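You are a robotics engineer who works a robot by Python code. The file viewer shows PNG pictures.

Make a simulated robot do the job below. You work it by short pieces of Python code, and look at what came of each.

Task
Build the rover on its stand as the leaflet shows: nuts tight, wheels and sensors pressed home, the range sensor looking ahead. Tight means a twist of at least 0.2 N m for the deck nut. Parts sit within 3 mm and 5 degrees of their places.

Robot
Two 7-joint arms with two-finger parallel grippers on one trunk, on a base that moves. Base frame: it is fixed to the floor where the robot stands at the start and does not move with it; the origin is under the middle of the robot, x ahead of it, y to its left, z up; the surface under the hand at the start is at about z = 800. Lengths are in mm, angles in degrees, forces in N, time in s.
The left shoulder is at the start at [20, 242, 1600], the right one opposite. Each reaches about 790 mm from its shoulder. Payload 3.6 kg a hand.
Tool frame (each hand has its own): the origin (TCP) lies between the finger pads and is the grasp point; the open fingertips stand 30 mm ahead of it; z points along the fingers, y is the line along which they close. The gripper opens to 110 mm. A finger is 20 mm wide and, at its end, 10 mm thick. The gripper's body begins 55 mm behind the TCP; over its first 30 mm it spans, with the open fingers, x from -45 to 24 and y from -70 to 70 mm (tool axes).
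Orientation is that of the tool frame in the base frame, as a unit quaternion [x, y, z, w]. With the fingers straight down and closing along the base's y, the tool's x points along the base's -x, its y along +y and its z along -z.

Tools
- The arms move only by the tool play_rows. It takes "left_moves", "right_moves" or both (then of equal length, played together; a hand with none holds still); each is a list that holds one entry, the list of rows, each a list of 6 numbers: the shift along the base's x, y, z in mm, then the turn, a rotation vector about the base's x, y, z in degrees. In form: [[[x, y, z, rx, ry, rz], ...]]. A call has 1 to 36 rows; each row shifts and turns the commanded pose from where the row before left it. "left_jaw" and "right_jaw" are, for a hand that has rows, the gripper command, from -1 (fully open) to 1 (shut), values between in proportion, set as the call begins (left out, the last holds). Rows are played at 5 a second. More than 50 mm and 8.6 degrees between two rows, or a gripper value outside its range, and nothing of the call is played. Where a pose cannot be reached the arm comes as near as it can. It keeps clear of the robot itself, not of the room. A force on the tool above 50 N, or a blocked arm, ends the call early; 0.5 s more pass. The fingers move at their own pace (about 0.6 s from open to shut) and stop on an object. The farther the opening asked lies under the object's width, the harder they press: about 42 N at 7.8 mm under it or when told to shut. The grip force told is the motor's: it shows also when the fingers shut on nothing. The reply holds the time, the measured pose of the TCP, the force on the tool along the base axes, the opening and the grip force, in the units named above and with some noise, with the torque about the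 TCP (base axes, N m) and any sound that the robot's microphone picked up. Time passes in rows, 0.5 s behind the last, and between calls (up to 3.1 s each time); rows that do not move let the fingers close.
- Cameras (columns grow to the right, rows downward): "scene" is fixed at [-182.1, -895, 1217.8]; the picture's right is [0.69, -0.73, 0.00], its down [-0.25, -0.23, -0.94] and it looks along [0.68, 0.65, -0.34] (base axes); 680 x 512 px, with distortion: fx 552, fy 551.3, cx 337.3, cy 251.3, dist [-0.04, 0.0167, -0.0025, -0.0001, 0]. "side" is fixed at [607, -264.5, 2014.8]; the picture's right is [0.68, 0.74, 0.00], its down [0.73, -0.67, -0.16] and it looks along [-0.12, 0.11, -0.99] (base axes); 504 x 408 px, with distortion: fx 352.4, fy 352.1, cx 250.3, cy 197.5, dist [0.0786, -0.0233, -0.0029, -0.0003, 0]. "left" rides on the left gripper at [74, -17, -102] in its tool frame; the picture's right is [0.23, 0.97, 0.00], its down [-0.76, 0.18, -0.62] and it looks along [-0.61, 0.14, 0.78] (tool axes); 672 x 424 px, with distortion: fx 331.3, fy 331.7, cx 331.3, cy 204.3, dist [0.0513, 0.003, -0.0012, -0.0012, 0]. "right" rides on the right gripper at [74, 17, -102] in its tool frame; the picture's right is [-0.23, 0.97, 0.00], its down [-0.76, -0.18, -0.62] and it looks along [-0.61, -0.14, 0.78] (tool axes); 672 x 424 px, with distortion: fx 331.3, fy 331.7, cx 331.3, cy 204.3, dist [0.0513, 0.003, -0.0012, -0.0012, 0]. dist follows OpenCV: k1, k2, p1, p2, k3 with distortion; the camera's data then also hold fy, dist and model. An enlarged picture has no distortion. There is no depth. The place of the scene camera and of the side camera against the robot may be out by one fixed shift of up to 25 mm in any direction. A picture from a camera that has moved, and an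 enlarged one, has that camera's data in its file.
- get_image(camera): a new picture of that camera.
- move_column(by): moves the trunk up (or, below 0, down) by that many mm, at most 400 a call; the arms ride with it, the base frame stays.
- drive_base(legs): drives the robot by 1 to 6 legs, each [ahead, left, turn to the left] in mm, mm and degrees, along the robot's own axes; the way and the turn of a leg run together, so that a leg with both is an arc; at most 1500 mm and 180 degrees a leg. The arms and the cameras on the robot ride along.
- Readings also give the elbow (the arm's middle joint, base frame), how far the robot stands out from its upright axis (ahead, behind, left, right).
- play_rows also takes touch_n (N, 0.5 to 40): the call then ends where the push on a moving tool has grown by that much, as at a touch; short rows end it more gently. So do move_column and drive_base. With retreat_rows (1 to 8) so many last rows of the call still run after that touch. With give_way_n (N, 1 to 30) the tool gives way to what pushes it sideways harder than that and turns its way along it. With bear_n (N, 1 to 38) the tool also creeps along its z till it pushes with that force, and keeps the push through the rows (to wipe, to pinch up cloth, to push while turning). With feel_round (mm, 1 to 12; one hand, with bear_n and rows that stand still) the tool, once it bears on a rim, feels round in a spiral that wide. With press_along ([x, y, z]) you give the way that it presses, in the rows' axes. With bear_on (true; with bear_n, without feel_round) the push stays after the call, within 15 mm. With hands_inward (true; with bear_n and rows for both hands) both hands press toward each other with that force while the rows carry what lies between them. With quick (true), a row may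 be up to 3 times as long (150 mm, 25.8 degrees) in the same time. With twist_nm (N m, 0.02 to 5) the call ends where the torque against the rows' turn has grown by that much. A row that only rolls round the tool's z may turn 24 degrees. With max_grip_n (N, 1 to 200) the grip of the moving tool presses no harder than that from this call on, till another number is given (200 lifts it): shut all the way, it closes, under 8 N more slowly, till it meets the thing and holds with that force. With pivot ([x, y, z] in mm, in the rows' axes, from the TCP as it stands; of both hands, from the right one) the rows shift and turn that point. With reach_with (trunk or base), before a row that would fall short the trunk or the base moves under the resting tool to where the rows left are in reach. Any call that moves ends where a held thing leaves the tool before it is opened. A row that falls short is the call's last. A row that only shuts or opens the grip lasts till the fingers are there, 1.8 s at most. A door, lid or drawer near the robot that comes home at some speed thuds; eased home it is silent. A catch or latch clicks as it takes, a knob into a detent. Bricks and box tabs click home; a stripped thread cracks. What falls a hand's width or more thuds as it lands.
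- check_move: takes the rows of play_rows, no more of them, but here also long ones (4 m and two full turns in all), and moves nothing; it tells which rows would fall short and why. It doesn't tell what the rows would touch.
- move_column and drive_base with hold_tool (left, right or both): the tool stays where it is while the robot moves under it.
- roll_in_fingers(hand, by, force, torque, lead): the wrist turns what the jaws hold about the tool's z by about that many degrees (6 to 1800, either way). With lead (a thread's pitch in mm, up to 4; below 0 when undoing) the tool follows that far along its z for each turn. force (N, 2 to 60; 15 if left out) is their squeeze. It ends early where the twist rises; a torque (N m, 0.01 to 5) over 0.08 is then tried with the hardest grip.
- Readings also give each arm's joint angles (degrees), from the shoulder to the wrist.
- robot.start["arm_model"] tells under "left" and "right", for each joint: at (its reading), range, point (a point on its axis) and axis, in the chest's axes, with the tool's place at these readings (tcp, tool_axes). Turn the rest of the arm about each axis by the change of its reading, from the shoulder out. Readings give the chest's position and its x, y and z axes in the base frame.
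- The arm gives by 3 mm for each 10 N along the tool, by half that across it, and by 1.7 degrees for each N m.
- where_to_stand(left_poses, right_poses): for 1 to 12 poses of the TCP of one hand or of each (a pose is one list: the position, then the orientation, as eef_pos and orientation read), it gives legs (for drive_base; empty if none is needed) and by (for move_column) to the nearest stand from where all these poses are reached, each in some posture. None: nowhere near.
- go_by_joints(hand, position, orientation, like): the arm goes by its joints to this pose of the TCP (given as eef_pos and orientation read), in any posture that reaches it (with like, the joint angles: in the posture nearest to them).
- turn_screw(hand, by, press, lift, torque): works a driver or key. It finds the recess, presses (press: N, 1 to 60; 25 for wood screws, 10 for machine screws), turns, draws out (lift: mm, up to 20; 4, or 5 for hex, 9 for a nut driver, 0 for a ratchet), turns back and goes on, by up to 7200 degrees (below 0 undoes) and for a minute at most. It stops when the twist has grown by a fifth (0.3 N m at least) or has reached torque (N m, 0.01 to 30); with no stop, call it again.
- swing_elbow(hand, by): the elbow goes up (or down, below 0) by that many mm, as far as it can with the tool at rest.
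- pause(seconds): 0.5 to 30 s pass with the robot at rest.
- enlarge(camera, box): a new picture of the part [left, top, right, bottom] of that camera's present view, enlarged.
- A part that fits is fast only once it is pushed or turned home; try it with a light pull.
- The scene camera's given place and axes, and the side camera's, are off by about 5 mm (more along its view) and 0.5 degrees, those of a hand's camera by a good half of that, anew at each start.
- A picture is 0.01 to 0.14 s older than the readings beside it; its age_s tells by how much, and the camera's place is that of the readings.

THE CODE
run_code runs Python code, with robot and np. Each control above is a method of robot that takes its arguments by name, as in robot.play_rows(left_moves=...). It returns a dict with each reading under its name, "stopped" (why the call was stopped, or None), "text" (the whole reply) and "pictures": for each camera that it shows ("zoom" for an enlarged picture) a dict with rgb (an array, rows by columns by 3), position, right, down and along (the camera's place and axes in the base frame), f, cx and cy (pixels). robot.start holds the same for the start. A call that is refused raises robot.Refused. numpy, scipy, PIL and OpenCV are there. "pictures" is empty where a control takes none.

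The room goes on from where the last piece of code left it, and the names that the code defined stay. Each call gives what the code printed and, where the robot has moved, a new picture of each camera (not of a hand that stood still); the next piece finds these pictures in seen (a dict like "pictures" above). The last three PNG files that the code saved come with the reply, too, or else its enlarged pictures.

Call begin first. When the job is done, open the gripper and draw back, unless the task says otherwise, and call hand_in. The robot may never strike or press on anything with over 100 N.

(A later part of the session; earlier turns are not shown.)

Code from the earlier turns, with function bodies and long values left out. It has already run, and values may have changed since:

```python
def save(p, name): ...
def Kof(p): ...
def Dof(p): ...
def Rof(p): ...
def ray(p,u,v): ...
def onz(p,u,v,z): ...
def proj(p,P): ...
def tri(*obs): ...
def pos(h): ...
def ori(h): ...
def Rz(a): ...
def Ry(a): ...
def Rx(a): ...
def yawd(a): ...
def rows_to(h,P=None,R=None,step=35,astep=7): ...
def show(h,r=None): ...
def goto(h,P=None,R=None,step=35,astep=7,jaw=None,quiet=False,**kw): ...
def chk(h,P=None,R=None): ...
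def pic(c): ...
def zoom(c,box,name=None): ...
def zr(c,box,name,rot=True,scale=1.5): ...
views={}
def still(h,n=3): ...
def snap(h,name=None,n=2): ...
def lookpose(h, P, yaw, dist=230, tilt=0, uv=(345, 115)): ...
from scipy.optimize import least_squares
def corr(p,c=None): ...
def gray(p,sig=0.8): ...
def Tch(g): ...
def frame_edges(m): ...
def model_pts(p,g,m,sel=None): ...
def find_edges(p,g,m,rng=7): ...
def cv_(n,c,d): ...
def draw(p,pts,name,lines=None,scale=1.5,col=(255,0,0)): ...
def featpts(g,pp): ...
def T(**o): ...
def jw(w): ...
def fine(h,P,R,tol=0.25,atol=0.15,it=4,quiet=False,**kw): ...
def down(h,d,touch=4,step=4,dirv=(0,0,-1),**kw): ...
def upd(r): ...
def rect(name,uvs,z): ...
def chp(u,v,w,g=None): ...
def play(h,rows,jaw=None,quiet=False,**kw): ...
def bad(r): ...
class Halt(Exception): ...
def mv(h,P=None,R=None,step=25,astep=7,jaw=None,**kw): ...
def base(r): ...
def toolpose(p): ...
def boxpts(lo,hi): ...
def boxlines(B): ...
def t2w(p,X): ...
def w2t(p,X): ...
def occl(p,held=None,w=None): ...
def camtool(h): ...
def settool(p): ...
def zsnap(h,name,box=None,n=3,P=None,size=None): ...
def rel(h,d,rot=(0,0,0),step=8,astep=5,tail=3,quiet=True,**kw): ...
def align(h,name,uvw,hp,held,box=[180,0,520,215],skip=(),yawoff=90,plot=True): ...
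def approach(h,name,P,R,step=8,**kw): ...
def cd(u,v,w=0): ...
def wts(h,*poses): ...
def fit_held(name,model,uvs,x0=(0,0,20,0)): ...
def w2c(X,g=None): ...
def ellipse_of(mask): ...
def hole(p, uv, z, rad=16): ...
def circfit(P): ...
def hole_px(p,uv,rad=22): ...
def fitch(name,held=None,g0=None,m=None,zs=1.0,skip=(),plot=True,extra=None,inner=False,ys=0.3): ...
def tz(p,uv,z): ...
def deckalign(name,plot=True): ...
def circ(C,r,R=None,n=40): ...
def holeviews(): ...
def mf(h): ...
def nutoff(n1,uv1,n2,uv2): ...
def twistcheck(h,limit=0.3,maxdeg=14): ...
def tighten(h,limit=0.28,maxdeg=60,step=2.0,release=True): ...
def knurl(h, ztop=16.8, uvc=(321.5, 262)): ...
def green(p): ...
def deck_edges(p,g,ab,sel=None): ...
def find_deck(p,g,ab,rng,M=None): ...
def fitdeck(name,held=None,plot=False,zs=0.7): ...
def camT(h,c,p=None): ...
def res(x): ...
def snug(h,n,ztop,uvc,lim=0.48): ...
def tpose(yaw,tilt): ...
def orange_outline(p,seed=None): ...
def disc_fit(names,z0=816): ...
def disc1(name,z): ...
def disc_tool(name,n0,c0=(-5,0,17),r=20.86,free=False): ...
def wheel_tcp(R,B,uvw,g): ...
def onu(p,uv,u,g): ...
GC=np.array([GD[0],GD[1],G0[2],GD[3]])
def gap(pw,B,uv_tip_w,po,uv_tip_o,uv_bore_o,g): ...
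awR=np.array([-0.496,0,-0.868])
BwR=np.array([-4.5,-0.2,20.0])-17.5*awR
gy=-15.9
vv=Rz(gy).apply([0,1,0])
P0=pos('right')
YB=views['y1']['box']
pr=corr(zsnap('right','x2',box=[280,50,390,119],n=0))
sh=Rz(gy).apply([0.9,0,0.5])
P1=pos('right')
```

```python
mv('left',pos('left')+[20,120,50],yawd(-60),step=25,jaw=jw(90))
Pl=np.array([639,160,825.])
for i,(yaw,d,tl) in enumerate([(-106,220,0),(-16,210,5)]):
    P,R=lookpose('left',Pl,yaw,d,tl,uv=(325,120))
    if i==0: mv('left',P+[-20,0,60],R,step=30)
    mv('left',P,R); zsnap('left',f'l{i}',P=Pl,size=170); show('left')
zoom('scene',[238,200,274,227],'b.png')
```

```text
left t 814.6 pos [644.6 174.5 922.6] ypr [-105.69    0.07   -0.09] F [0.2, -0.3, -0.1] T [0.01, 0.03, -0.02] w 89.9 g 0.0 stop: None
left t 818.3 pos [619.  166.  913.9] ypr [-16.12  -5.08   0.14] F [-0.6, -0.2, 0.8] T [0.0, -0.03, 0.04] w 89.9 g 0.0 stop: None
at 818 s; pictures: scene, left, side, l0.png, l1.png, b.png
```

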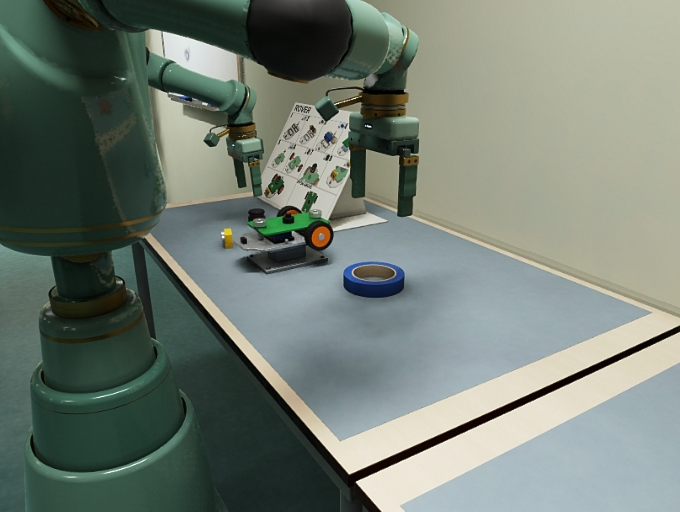

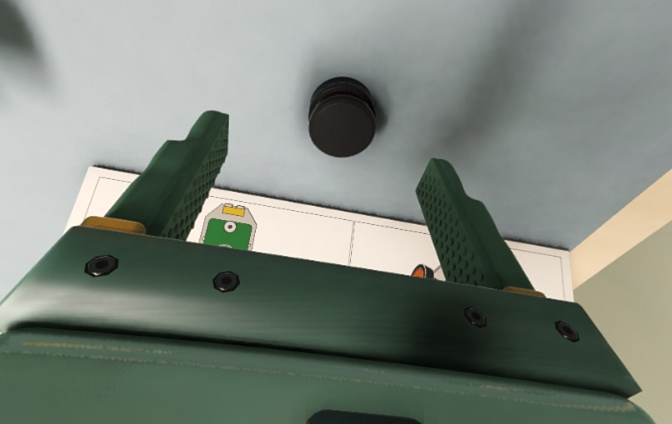

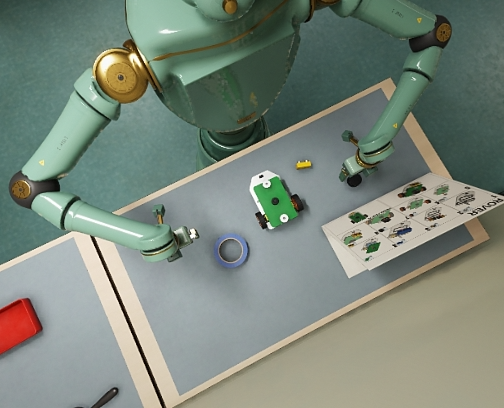

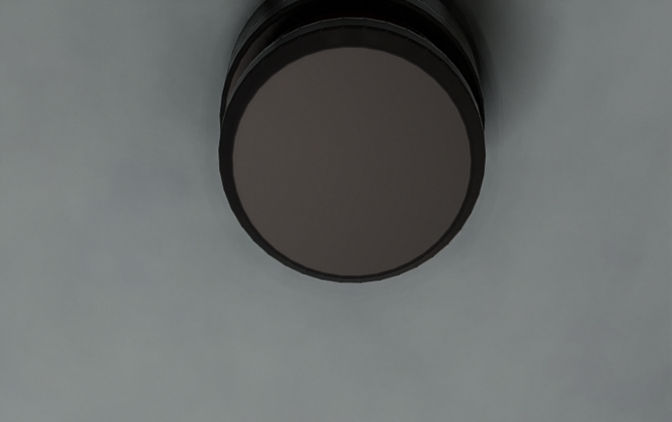

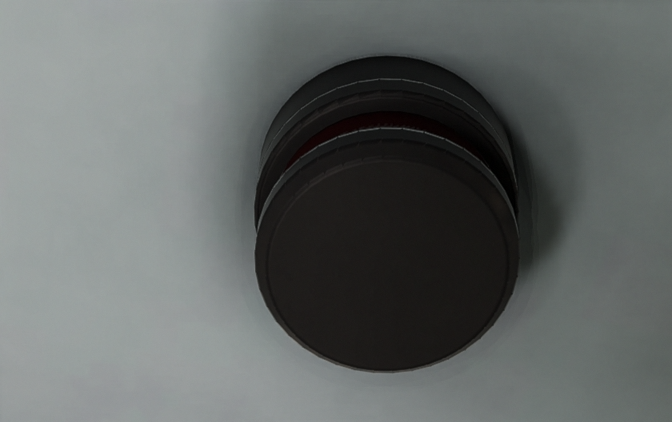

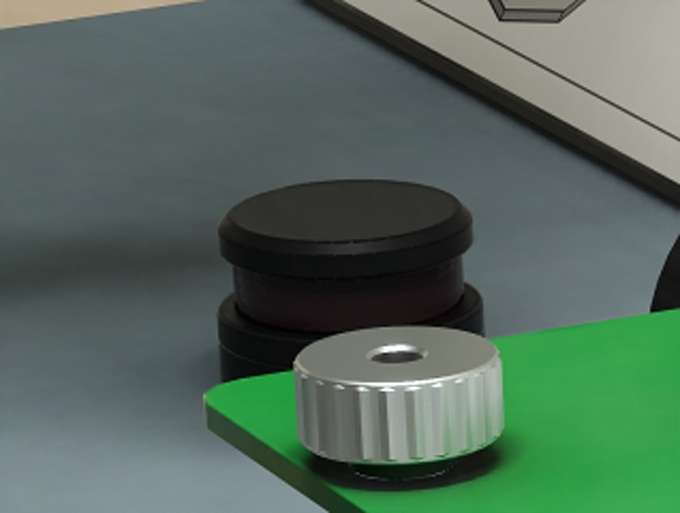

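```python
X,e=T(l0=(352,162),l1=(387,263)); print(X,e)
p=corr(views['l1'])
print(circfit(np.array([onz(p,*uv,800.5) for uv in [(263,150),(288,100),(330,68),(390,55),(450,69),(490,105),(508,142)]])))
for z in (826,828,830): print(z,circfit(np.array([onz(p,*uv,z) for uv in [(255,262),(272,314),(320,357),(388,373),(460,355),(503,312),(519,255)]])))
Cl=circfit(np.array([onz(p,*uv,827) for uv in [(255,262),(272,314),(320,357),(388,373),(460,355),(503,312),(519,255)]]))[0]
approach('left','l1',[Cl[0],Cl[1],872],yawd(-16),jaw=jw(64))
rel('left',[0,0,-34],step=5,touch_n=4,tail=0)
r=down('left',12,touch=3,step=1)
LB=[220,100,440,239]
p=zsnap('left','g1',box=LB,n=2); print(p['tcp'])
```

```text
[643.76 169.75 830.17] [1.6, 1.6]
(array([645.86, 168.44, 800.5 ]), np.float64(21.905201105219074), np.float64(0.0691263062989301))
826 (array([647.88, 168.43, 826.  ]), np.float64(21.361092536607586), np.float64(0.1274002342335427))
828 (array([646.66, 168.45, 828.  ]), np.float64(21.132358830246112), np.float64(0.12601256345425244))
830 (array([645.44, 168.48, 830.  ]), np.float64(20.903624154736857), np.float64(0.12462546113832551))
left t 824.4 pos [645.  172.1 829.7] ypr [-16.1    0.13   0.1 ] F [-0.2, -1.6, 1.0] T [-0.07, 0.03, 0.0] w 63.9 g 0.4 stop: stopped in row 8 (left hand): the force on the tool changed by as much as was asked; the commanded pose now lies on the row's line, as far along as the tool got
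   | left joints allow a turn about the tool's z of: [240.0, -100.0]
   | stopped in row 8 (left hand): the force on the tool changed by as much as was asked; the commanded pose now lies on the row's line, as far along as the tool got
[645.86 170.36 831.75]
at 825 s; pictures: scene, left, side, g1.png
```

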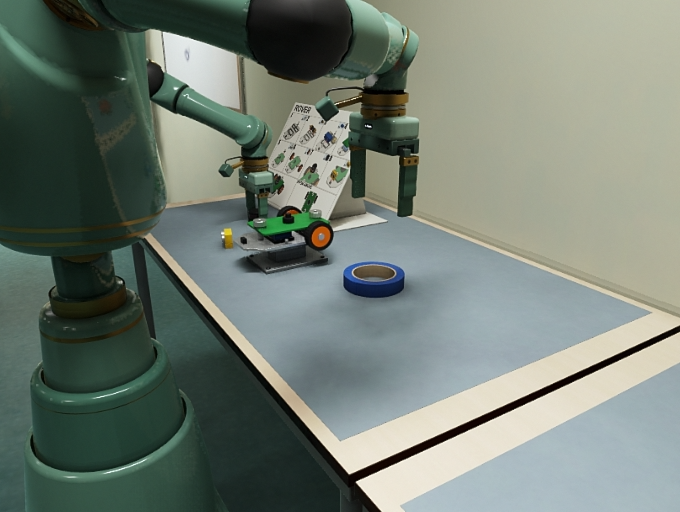

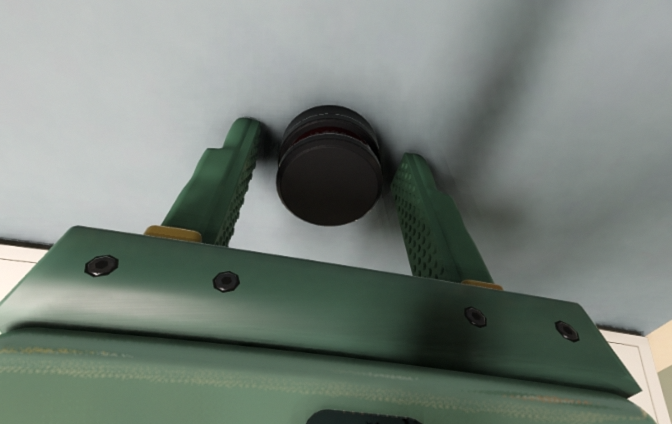

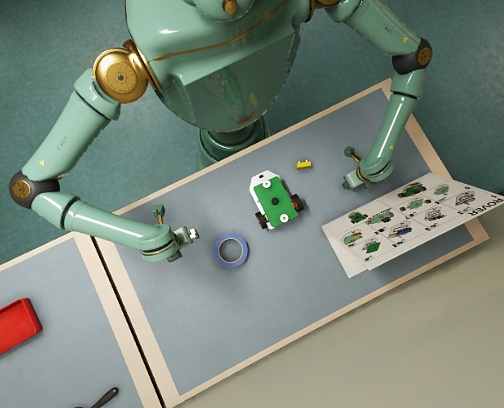

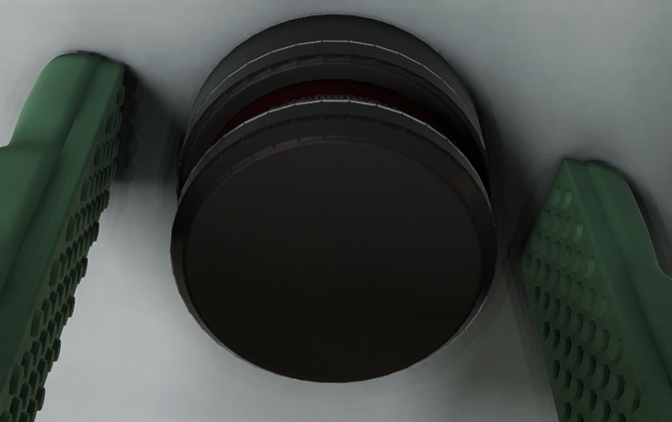

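```python
def circ_tool(name,uvs,z):
    p=corr(views[name]); c,r,e=circfit(np.array([tz(p,uv,z) for uv in uvs])); print(name,c,round(r,2),round(e,2)); return c
cb=circ_tool('g1',[(196,100),(222,58),(270,26),(335,13),(400,27),(450,68),(476,115)],30.3)
ct=circ_tool('g1',[(171,250),(190,310),(250,363),(332,383),(420,360),(476,306),(497,240)],1.0)
rel('left',views['g1']['R'].apply([0,cb[1],0])+[0,0,2],tail=2)
play('left',[[0]*6]*7,jaw=1,max_grip_n=200)
LB=[220,95,440,234]
p=zsnap('left','g2',box=LB,n=0)
rel('left',[0,0,20],step=5); rel('left',[0,0,130],step=20)
Rl=yawd(-106)
mv('left',chp(0,-28,130,GC),Rl,step=20); still('left',2)
mv('left',chp(0,-28,27+20+32+14,GC),Rl,step=8); still('left',3); show('left')
p=zsnap('left','g3',box=LB,n=0)
p=zsnap('left','s1',box=[250,20,420,127],n=0)
p=zsnap('left','s2',box=[130,0,560,271],n=0)
```

```text
g1 [ 2.78 -0.9  30.3 ] 21.69 0.11
g1 [ 3.69 -1.06  1.  ] 20.43 0.24
left t 827.3 pos [645.8 170.9 831.9] ypr [-16.1    0.26   0.19] F [0.0, 0.8, 0.9] T [-0.02, 0.02, 0.02] w 42.3 g 42.0 stop: None
   | left joints allow a turn about the tool's z of: [240.0, -100.0]
left t 837.2 pos [ 512.7 -118.7  950.1] ypr [-106.1    -0.05   -0.32] F [-0.6, -0.1, 0.5] T [0.01, 0.01, -0.02] w 42.3 g 41.5 stop: None
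at 837 s; pictures: scene, left, side, g3.png, s1.png, s2.png
```

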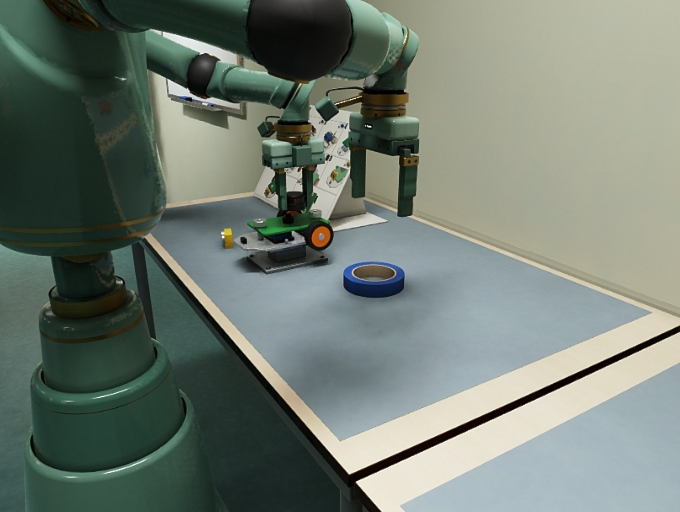

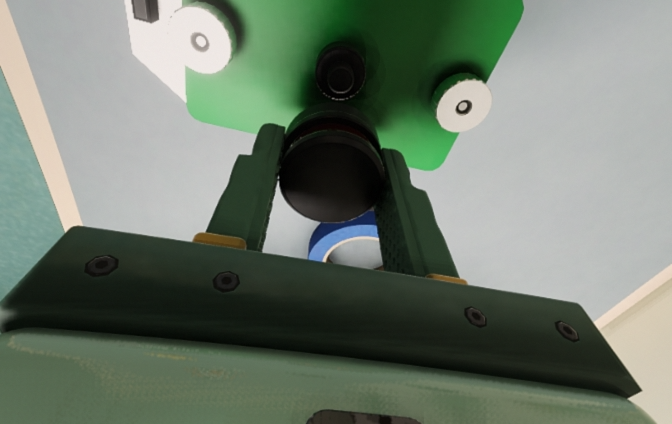

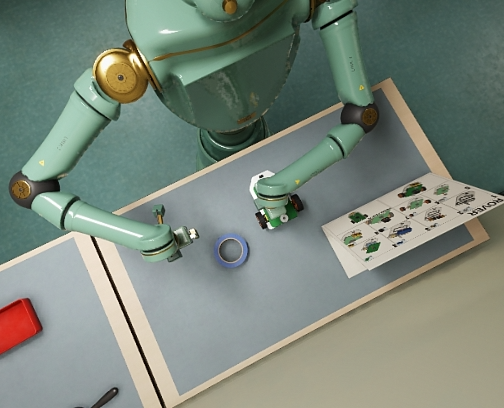

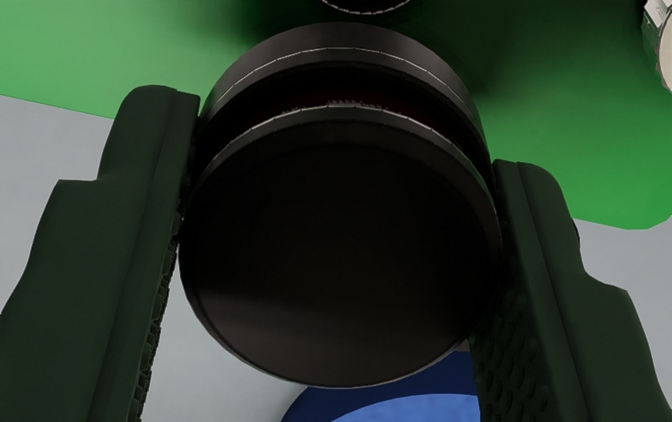

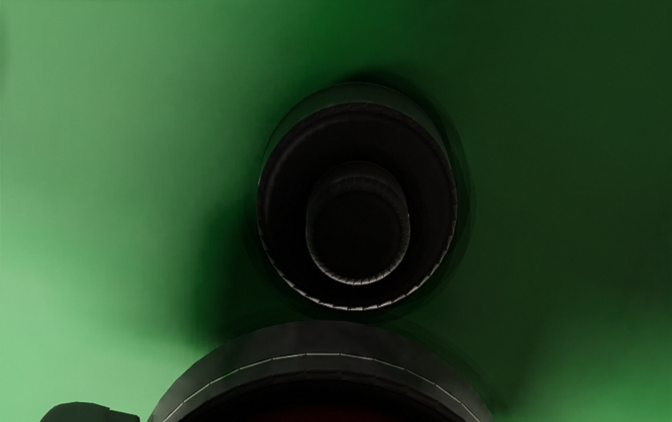

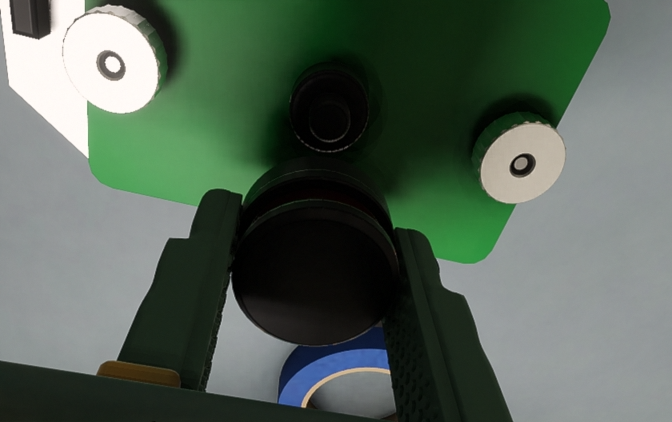

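```python
p2=corr(views['s2']); p1=corr(views['s1'])
zs_=least_squares(lambda z:[np.linalg.norm(onz(p2,113,65,z[0])-onz(p2,520,164,z[0]))-124],[894.]).x[0]; print('stud tips z',zs_)
a,b=onz(p2,113,65,zs_),onz(p2,520,164,zs_); print((a+b)/2,np.degrees(np.arctan2(*(b-a)[1::-1])))
zd=zs_-12.4
post=circfit(np.array([onz(p1,*uv,zd+11.3) for uv in [(258,207),(457,203),(357,310),(357,103),(285,280),(430,278)]])); print(post)
for hz in (19,20,21): print(circfit(np.array([onz(p1,*uv,zd+hz) for uv in [(307,232),(410,228),(357,285),(358,177)]])))
for z in (32,33):
    cb=circ_tool('g3',[(208,98),(245,52),(290,28),(343,21),(400,32),(450,70),(478,118)],z)
    ct=circ_tool('g3',[(180,255),(200,318),(260,370),(340,388),(420,370),(475,325)],z-29.3)
```

```text
stud tips z 896.4111887806469
[518.44 -93.69 896.41] -16.453989742578408
(array([518.91, -92.8 , 895.31]), np.float64(11.884728353594616), np.float64(0.09137346356173541))
(array([518.88, -92.64, 903.01]), np.float64(5.9560501810634445), np.float64(0.10164537262923809))
(array([518.88, -92.31, 904.01]), np.float64(5.916819168056805), np.float64(0.10097574884983686))
(array([518.87, -91.98, 905.01]), np.float64(5.877588143660192), np.float64(0.10030612788467491))
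g3 [ 3.64 -0.23 32.  ] 21.36 0.09
g3 [ 3.87 -0.21  2.7 ] 20.26 0.08
g3 [ 3.1  -0.11 33.  ] 21.52 0.09
g3 [ 3.18 -0.05  3.7 ] 20.45 0.08
at 837 s; pictures: none, as the robot has not moved
```

```python
LX=np.array([2.75,0,33.6]); d=np.array([518.9,-92.65,zd+19.5])-t2w(p1,LX); print(d)
rel('left',[d[0],d[1],0],step=5,tail=3)
rel('left',[0,0,d[2]+4],step=3,tail=3,touch_n=3)
SL=[262,190,316,230]
zoom('scene',SL,'a.png'); P0=pos('left')
r=down('left',15,touch=3.5,step=0.8); print('went',pos('left')-P0)
zoom('scene',SL,'b.png')
```

```text
[  5.68  25.54 -14.36]
left t 843.0 pos [515.  -93.7 931.8] ypr [-106.1    -0.05   -0.32] F [0.0, 0.6, 0.8] T [0.04, 0.04, 0.02] w 42.3 g 42.2 stop: stopped in row 9 (left hand): the force on the tool changed by as much as was asked; the commanded pose now lies on the row's line, as far along as the tool got
   | left joints allow a turn about the tool's z of: [190.0, -150.0]
   | stopped in row 9 (left hand): the force on the tool changed by as much as was asked; the commanded pose now lies on the row's line, as far along as the tool got
went [-1.4 -0.9 -6.3]
at 843 s; pictures: scene, left, side, a.png, b.png
```

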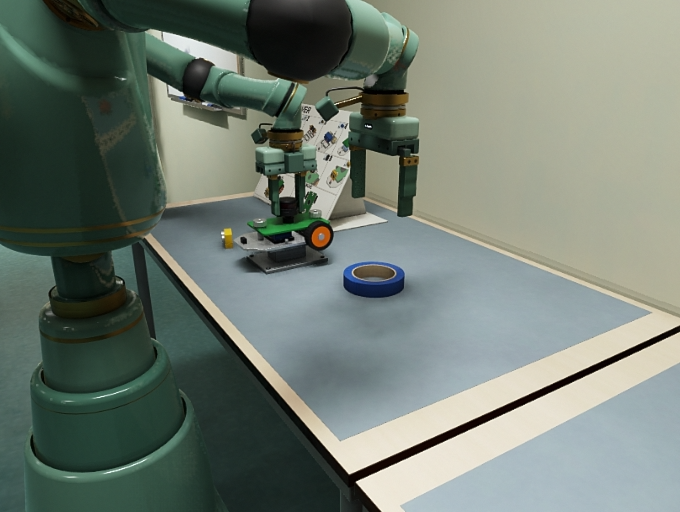

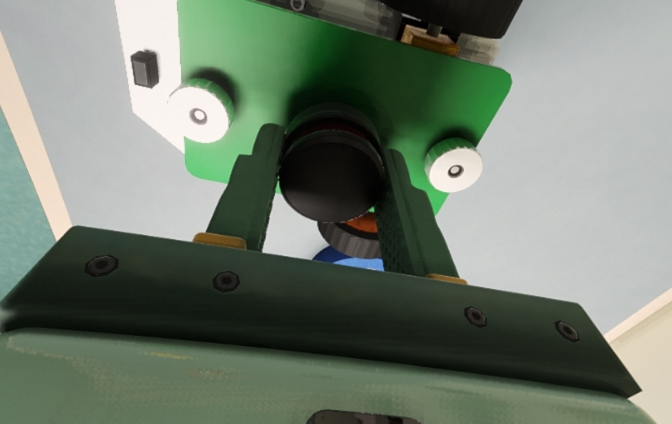

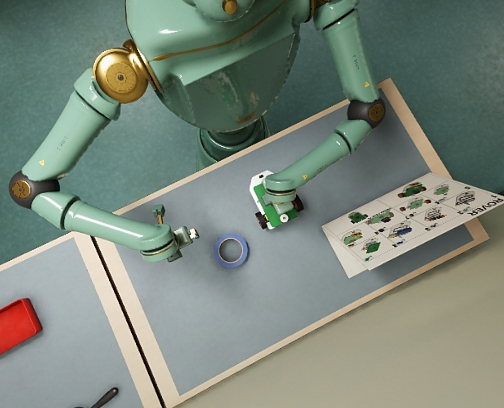

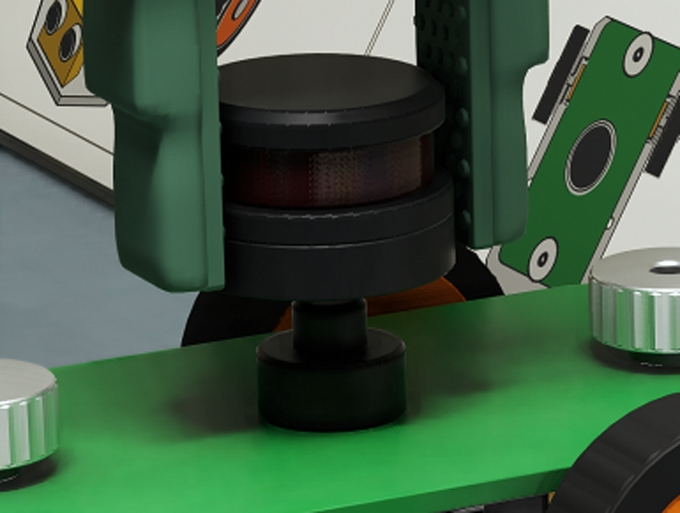

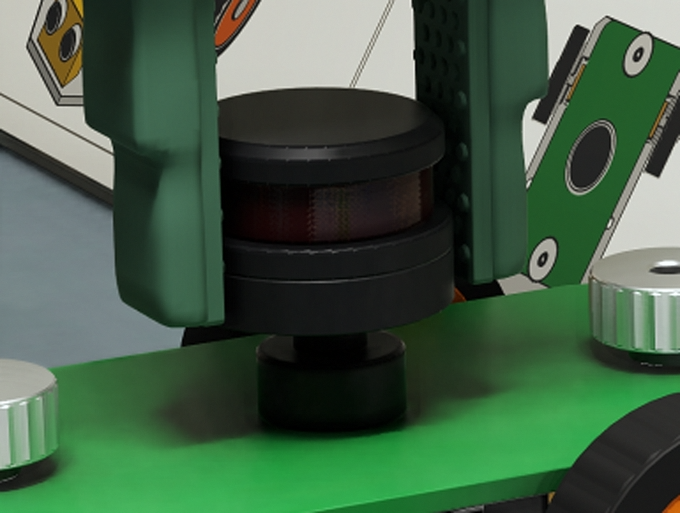

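```python
r=play('left',[[0]*6]*8,bear_n=4,bear_on=True); print('F uvw',Rz(-gy).apply(mf('left')),'went',pos('left')-P0)
p=zsnap('left','s3',box=[130,0,560,271],n=0)
```

```text
left t 844.8 pos [516.5 -93.5 931.1] ypr [-106.1    -0.02   -0.16] F [2.5, -1.0, 3.4] T [-0.04, -0.09, 0.02] w 42.3 g 42.1 stop: None
   | left joints allow a turn about the tool's z of: [190.0, -150.0]
F uvw [ 1.37 -0.19  2.17] went [ 0.1 -0.7 -7. ]
at 845 s; pictures: scene, side, s3.png
```

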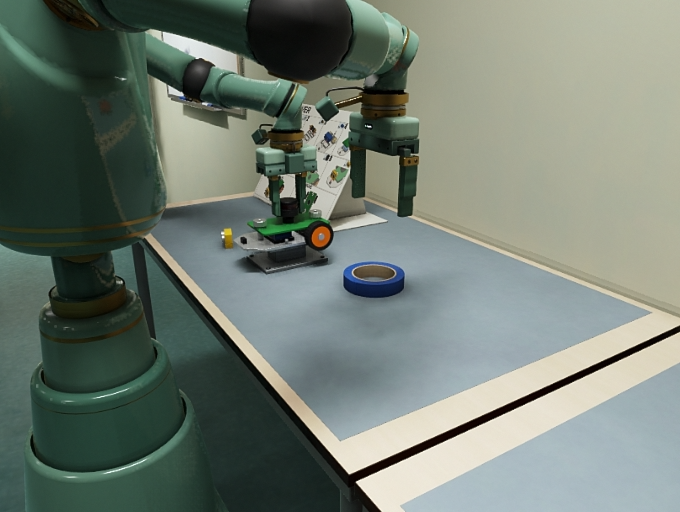

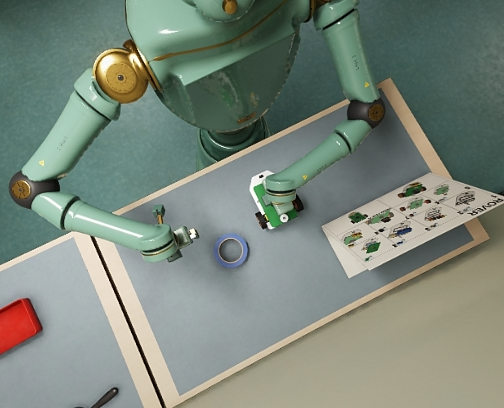

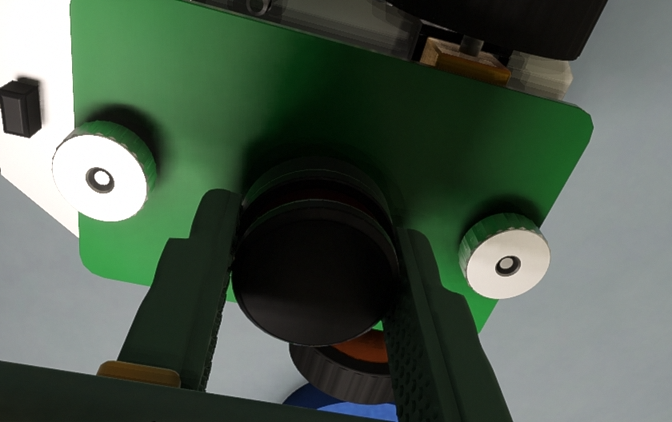

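```python
p3=corr(views['s3'])
z3=least_squares(lambda z:[np.linalg.norm(onz(p3,102,177.5,z[0])-onz(p3,507,263,z[0]))-124],[894.]).x[0]
mid=(onz(p3,102,177.5,z3)+onz(p3,507,263,z3))/2+[0.45,1.0,0]; print(z3,'offset uvw',Rz(-gy).apply(mid-t2w(p3,LX)))
sh=Rz(gy).apply([1.3,-0.2,0])
r=play('left',[list(sh/4)+[0,0,0]]*4+[[0]*6]*16,bear_n=5); print('F uvw',Rz(-gy).apply(mf('left')),'went',pos('left')-P0)
zoom('scene',SL,'b.png')
```

```text
896.5197032278995 offset uvw [ 0.62  0.93 -3.06]
   SOUND heard: snap
left t 849.0 pos [516.9 -95.  924.4] ypr [-106.1     0.25    0.05] F [0.3, 0.4, 6.3] T [0.03, -0.1, 0.01] w 42.3 g 41.9 stop: None
   | left joints allow a turn about the tool's z of: [190.0, -150.0]
   | heard: snap
F uvw [0.39 0.09 3.95] went [  0.5  -2.2 -13.7]
at 849 s; pictures: scene, left, side, b.png
```

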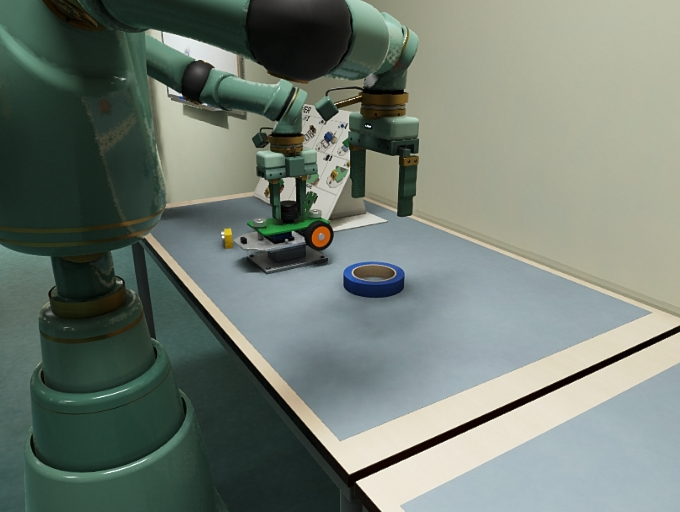

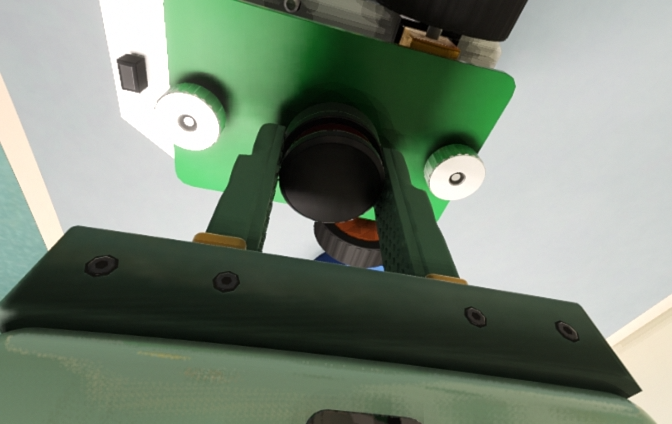

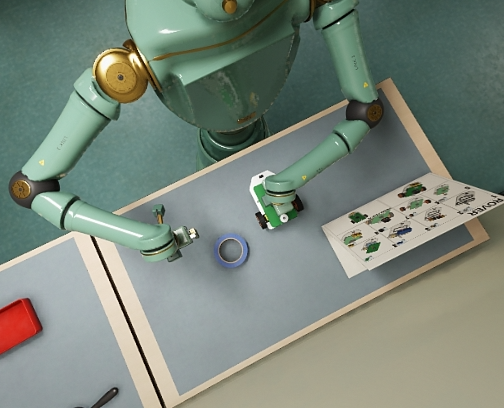

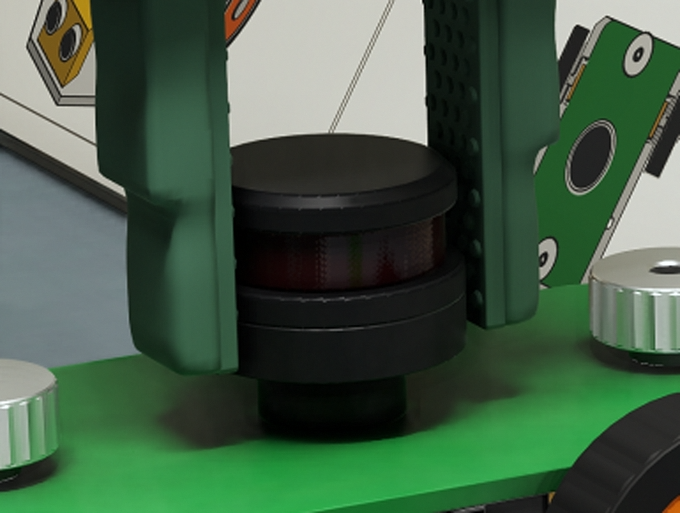

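```python
P1=pos('left')
r=play('left',[[0]*6]*8,bear_n=12,quiet=True); print('push',mf('left'),pos('left')-P1)
for k in range(12):
    rel('left',[0,0,0.6],tail=3); f=mf('left'); print(k,f,pos('left')-P1)
    if f[2]<-1.5: break
zoom('scene',SL,'a.png')
rel('left',[0,0,-0.8],tail=3); print(mf('left'))
play('left',[[0]*6]*4,jaw=jw(62),quiet=True)
rel('left',[0,0,80],step=12)
Ps=np.array([487,78,820.])
P,R=lookpose('left',Ps,-106,200,0,uv=(325,120))
mv('left',P+[0,0,95],R,step=25,jaw=jw(90)); mv('left',P,R); zsnap('left','u0',P=Ps,size=190); show('left')
P,R=lookpose('left',Ps,-20,200,5,uv=(325,120)); mv('left',P,R); zsnap('left','u1',P=Ps,size=190); show('left')
```

```text
push [ 0.21  1.05 10.78] [0. 0. 0.]
0 [0.27 1.06 9.91] [0. 0. 0.]
1 [0.37 0.62 7.71] [0. 0. 0.]
2 [0.33 0.48 7.88] [0. 0. 0.]
3 [0.21 0.1  5.55] [0. 0. 0.]
4 [0.58 0.74 6.15] [0. 0. 0.]
5 [-1.22  1.87  3.54] [ 0.  -0.1  0. ]
6 [-1.97  1.53  0.73] [ 0.  -0.1  0. ]
7 [-1.65  1.53  0.92] [ 0.  -0.1  0. ]
8 [ 0.28 -1.19 -1.87] [0. 0. 0.]
[ 0.3  -1.79 -1.49]
left t 867.2 pos [493.3  84.4 901.5] ypr [-105.69    0.3    -0.2 ] F [0.3, 0.0, 0.4] T [-0.03, -0.01, 0.01] w 90.3 g 0.1 stop: None
left t 870.9 pos [472.7  84.6 897.5] ypr [-20.17  -5.24   0.  ] F [0.0, -0.2, 0.3] T [-0.03, 0.02, 0.04] w 90.3 g 0.1 stop: None
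at 871 s; pictures: scene, left, side, a.png, u0.png, u1.png
```

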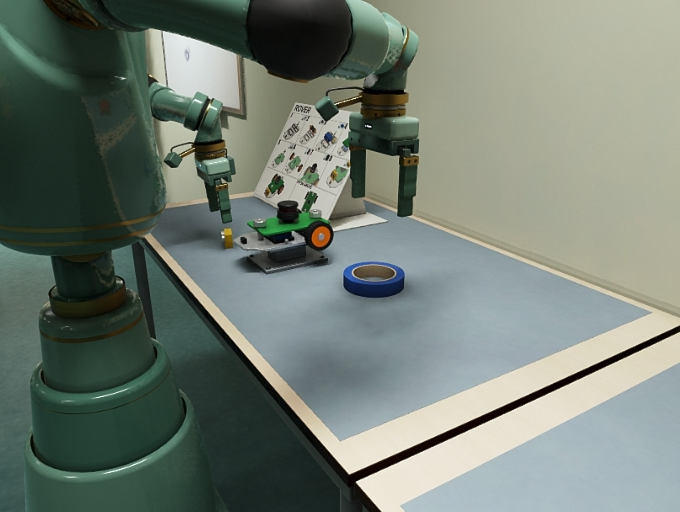

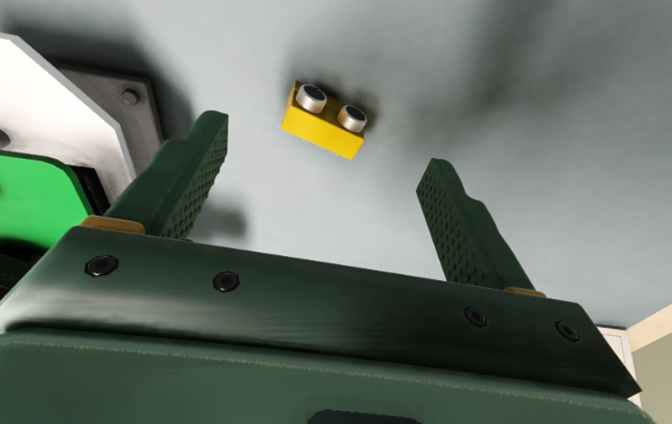

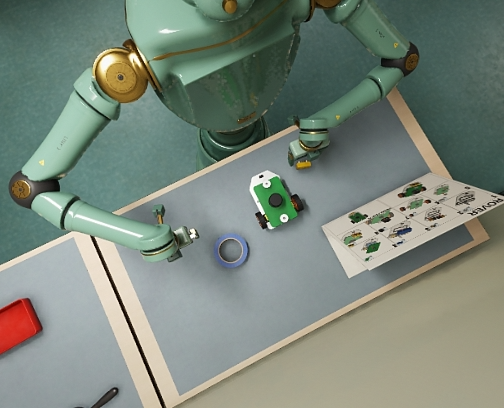

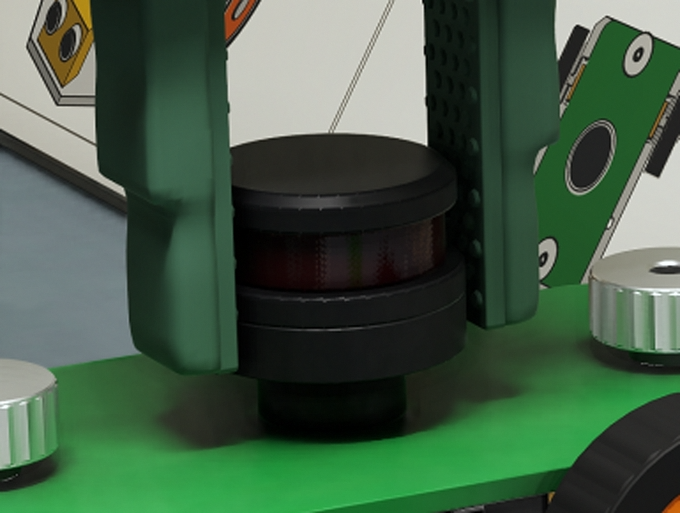

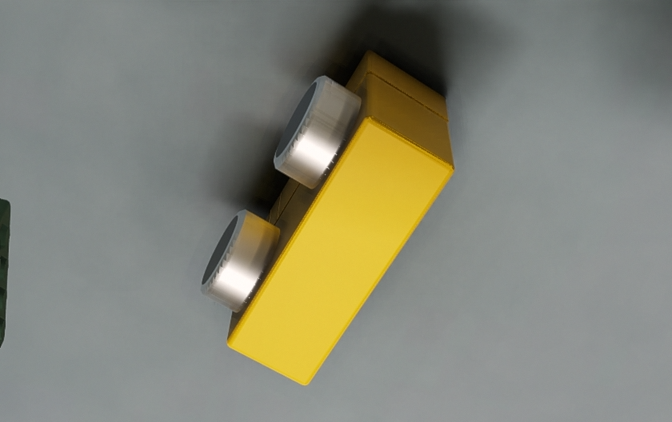

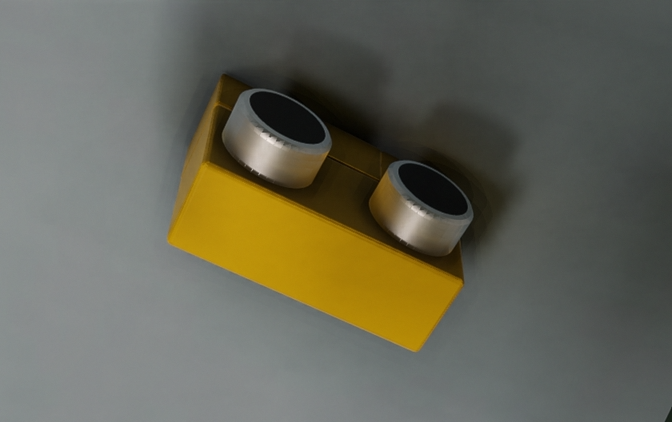

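```python
A=[T(u1=a,u0=b) for a,b in [((205,161),(225,345)),((465,282),(368,117)),((418,354),(455,168)),((166,242),(306,388))]]
for a in A: print(a)
zt=np.mean([a[0][2] for a in A])
Cs,as_,Q=rect('u1',[(205,161),(465,282),(418,354),(166,242)],zt); rect('u0',[(225,345),(368,117),(455,168),(306,388)],zt)
p=corr(views['u1']); o,d=ray(p,222,72); t=((Q[0]-o)[:2]@d[:2])/(d[:2]@d[:2]); print('bottom',o+t*d)
Rs=yawd(as_-90)
approach('left','u1',[Cs[0],Cs[1],875],Rs,jaw=jw(66))
rel('left',[0,0,-37],step=5,touch_n=4,tail=0)
r=down('left',12,touch=3,step=1)
UB=[215,85,445,230]
p=zsnap('left','g1',box=UB,n=2); print(p['tcp'])
```

```text
(array([468.1 ,  61.5 , 832.92]), [0.16, 0.16])
(array([493.98,  98.94, 832.65]), [0.04, 0.04])
(array([506.9 ,  90.45, 833.15]), [0.33, 0.33])
(array([480.98,  52.46, 833.01]), [0.11, 0.11])
centre [487.6   75.69 832.93] sides [15.76 45.45 16.06 46.01] yaw 55.48 -33.94
centre [487.42  75.99 832.93] sides [15.81 45.52 15.31 46.07] yaw 55.6 -34.34
bottom [468.03  61.   801.92]
left t 876.7 pos [487.6  77.7 829.6] ypr [-34.33   0.     0.  ] F [-0.4, -0.4, 0.7] T [0.06, 0.03, -0.01] w 66.5 g 0.1 stop: stopped in row 8 (left hand): the force on the tool changed by as much as was asked; the commanded pose now lies on the row's line, as far along as the tool got
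   | left joints allow a turn about the tool's z of: [270.0, -90.0]
   | stopped in row 8 (left hand): the force on the tool changed by as much as was asked; the commanded pose now lies on the row's line, as far along as the tool got
[487.55  77.7  832.31]
at 877 s; pictures: scene, left, side, g1.png
```

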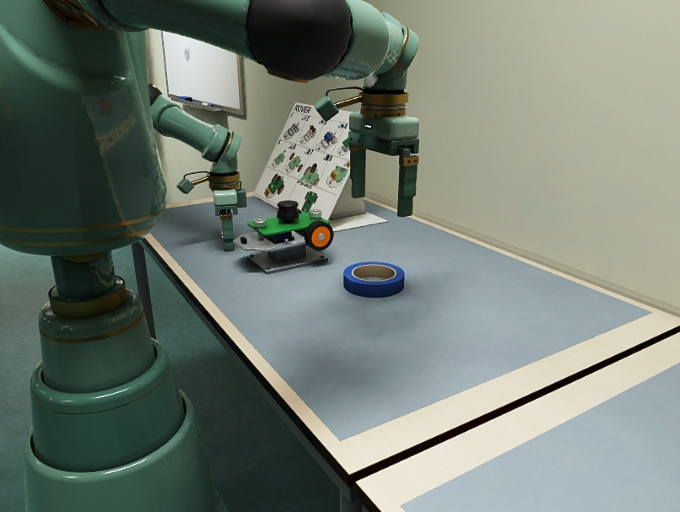

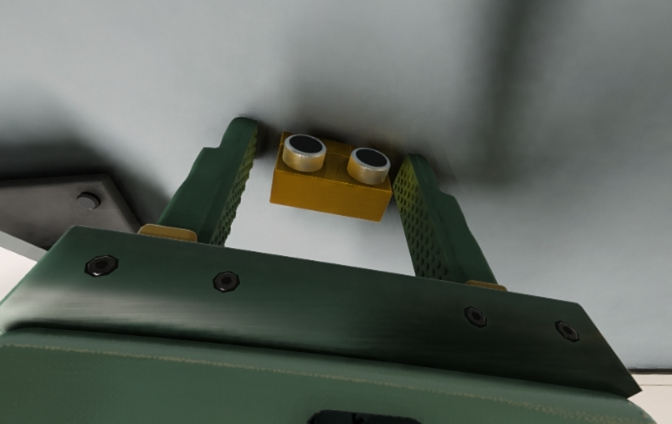

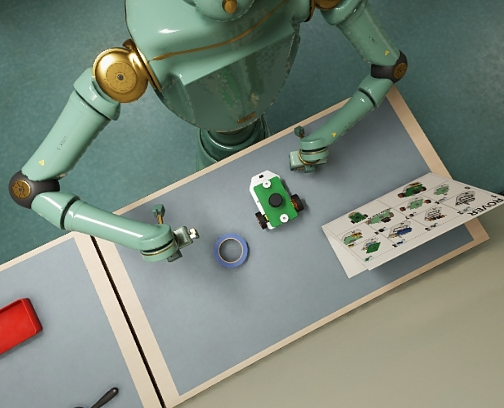

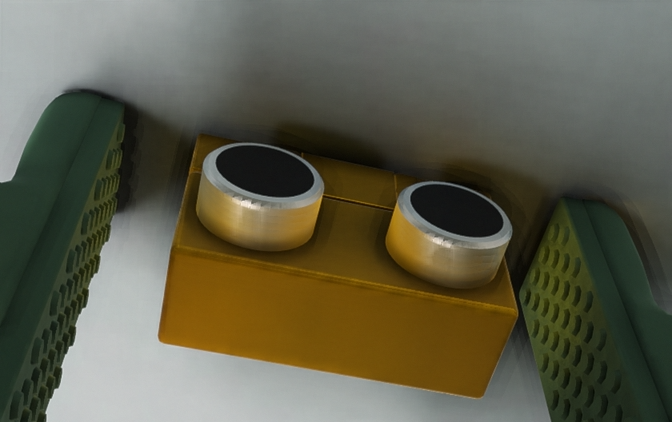

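```python
def fit_sensor(name,uvs):
    return fit_held(name,[(7.8,-22.8,0),(7.8,22.8,0),(-7.8,22.8,0),(-7.8,-22.8,0),(7.8,-22.8,30)],uvs,x0=(0,0,0,0))
x=fit_sensor('g1',[(172,254),(519,311),(481,399),(158,343),(199,132)])
rel('left',views['g1']['R'].apply([0,x[1],0])+[0,0,4],tail=2)
play('left',[[0]*6]*7,jaw=1,max_grip_n=35)
p=zsnap('left','g2',box=UB,n=0)
rel('left',[0,0,20],step=5); rel('left',[0,0,115],step=20)
Rs=yawd(-16.4)
mv('left',chp(-96,0,112,GC),Rs,step=15); still('left',2)
mv('left',chp(-96,0,34+10+30,GC),Rs,step=8); still('left',3); show('left')
p=zsnap('left','g3',box=UB,n=0)
p=zsnap('left','s1',box=[270,40,400,122],n=0)
```

```text
held [ 0.07  0.22 -1.18 -0.37] res [-0.69 -5.95  0.17  1.25  1.29 -0.17  0.05  0.51 -0.79  5.3 ]
left t 880.0 pos [486.8  77.9 833.3] ypr [-34.33  -0.03  -0.11] F [-0.7, -0.5, -0.2] T [-0.01, 0.02, 0.0] w 45.0 g 32.4 stop: None
   | left joints allow a turn about the tool's z of: [270.0, -90.0]
left t 888.6 pos [427.9 -65.1 926. ] ypr [-16.68   0.13   0.1 ] F [-0.1, 0.5, -0.6] T [-0.01, -0.01, 0.0] w 45.0 g 32.8 stop: None
at 889 s; pictures: scene, left, side, g2.png, g3.png, s1.png
```

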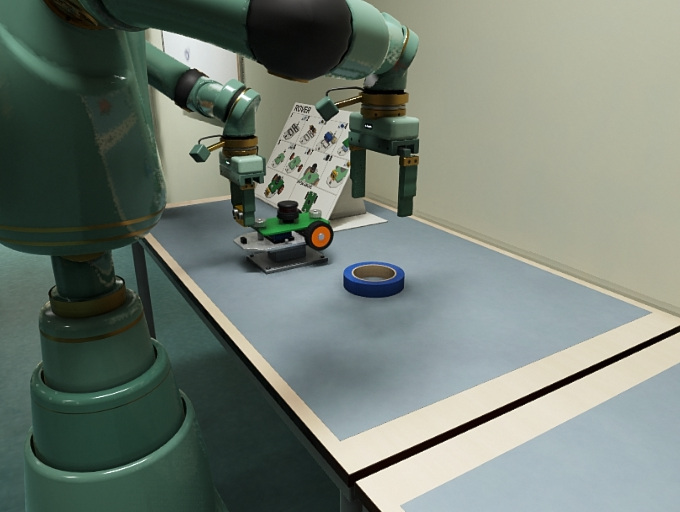

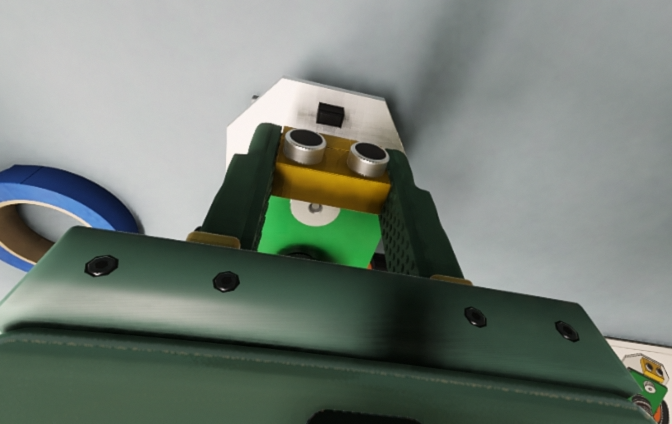

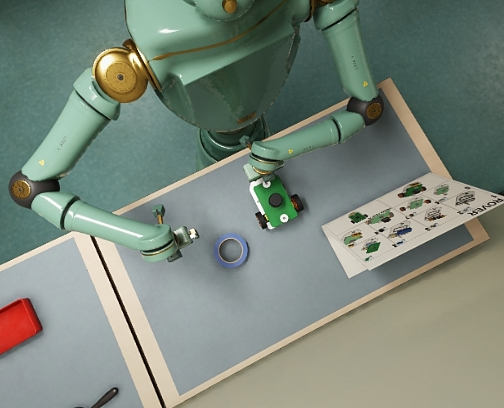

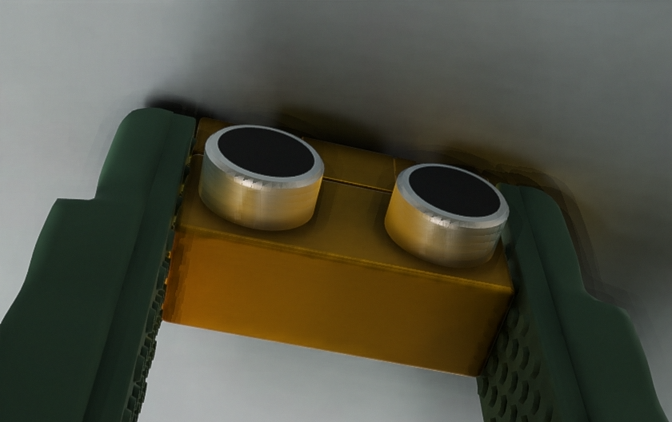

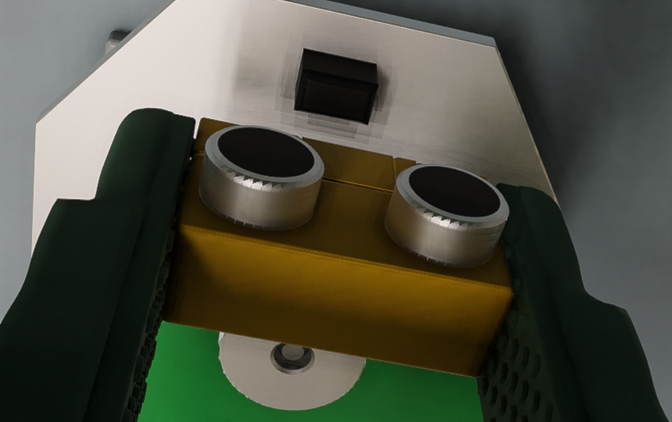

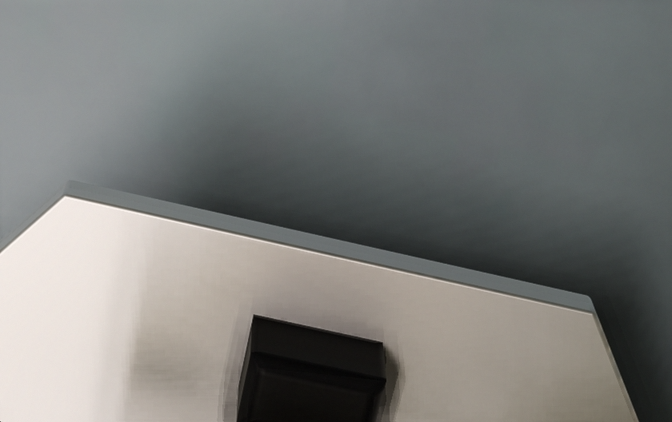

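```python
p3=corr(views['g3']); p1=corr(views['s1']); print(p3['tcp'],p3['tcp_read'])
for H in (30,32):
    x=fit_held('g3',[(7.8,-22.8,0),(7.8,22.8,0),(-7.8,22.8,0),(-7.8,-22.8,0),(7.8,-22.8,H)],[(175,234),(516,291),(479,377),(161,321),(200,118)],x0=(0,0,0,0))
# peg from the right camera's calibrated views
q=corr(views['ch6']); print('ch6',[w2c(onz(q,*uv,z)) for uv,z in [((45,3),854.3),((69,12),854.3),((52,55),854.3),((40,66),863),((16,49),863)]])
q=corr(views['dl6']); print('dl6',[w2c(onz(q,*uv,z),GC) for uv,z in [((543,209),854.3),((563,209),854.3),((535,235),854.3),((539,246),863),((558,249),863),((569,219),863)]])
for zp in (854.3,855.3,856.3):
    a,b=onz(p1,254,315,zp),onz(p1,383,341,zp); n1,n2=onz(p1,66,196,zp),onz(p1,592,312,zp); sT=onz(p3,292,353,zp+39.5)
    f1,f2=onz(p3,293,109,zp+8.5),onz(p3,368,124,zp+8.5)
    print(zp,'front',w2t(p3,a),w2t(p3,b),'rear top',w2t(p3,f1),w2t(p3,f2),'nose',np.linalg.norm(n1-n2).round(1),np.degrees(np.arctan2(*(n2-n1)[1::-1])).round(2),'stud',w2t(p3,sT))
SU=[222,200,276,254]
zoom('scene',[215,200,287,254],'b.png')
```

```text
[428.08 -66.32 929.3 ] [427.9 -65.1 926. ]
held [ 0.73  0.04  2.52 -0.51] res [-0.77 -6.16 -0.42  0.14  0.83  0.71  0.29  2.02  0.2   4.18]
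held [ 0.33  0.08  2.9  -0.88] res [-0.97 -4.14 -1.55  0.04  0.56  0.45  0.88  3.57  1.37  0.47]
ch6 [array([-103.16,    6.62,   -0.  ]), array([-96.27,   8.96,  -0.  ]), array([-95.34,  -5.71,  -0.  ]), array([-95.49,  -7.63,   8.7 ]), array([-103.31,   -7.69,    8.7 ])]
dl6 [array([-94.64,  -4.67,  -0.  ]), array([-103.25,   -6.78,   -0.  ]), array([-96.77,   8.02,  -0.  ]), array([-96.8 ,   8.91,   8.7 ]), array([-105.74,    8.27,    8.7 ]), array([-103.62,   -6.33,    8.7 ])]
854.3 front [ 6.27 -7.55 74.99] [ 6.57  6.56 75.02] rear top [-2.3  -7.63 66.48] [-2.1   6.79 66.52] nose 56.2 73.81 stud [-35.1   -0.1   35.48]
855.3 front [ 6.67 -7.61 73.99] [ 6.97  6.42 74.02] rear top [-1.83 -7.69 65.48] [-1.64  6.65 65.52] nose 55.9 73.81 stud [-34.29  -0.23  34.48]
856.3 front [ 7.07 -7.66 72.99] [ 7.36  6.29 73.02] rear top [-1.37 -7.75 64.48] [-1.17  6.51 64.52] nose 55.6 73.81 stud [-33.48  -0.35  33.48]
at 889 s; pictures: b.png
```

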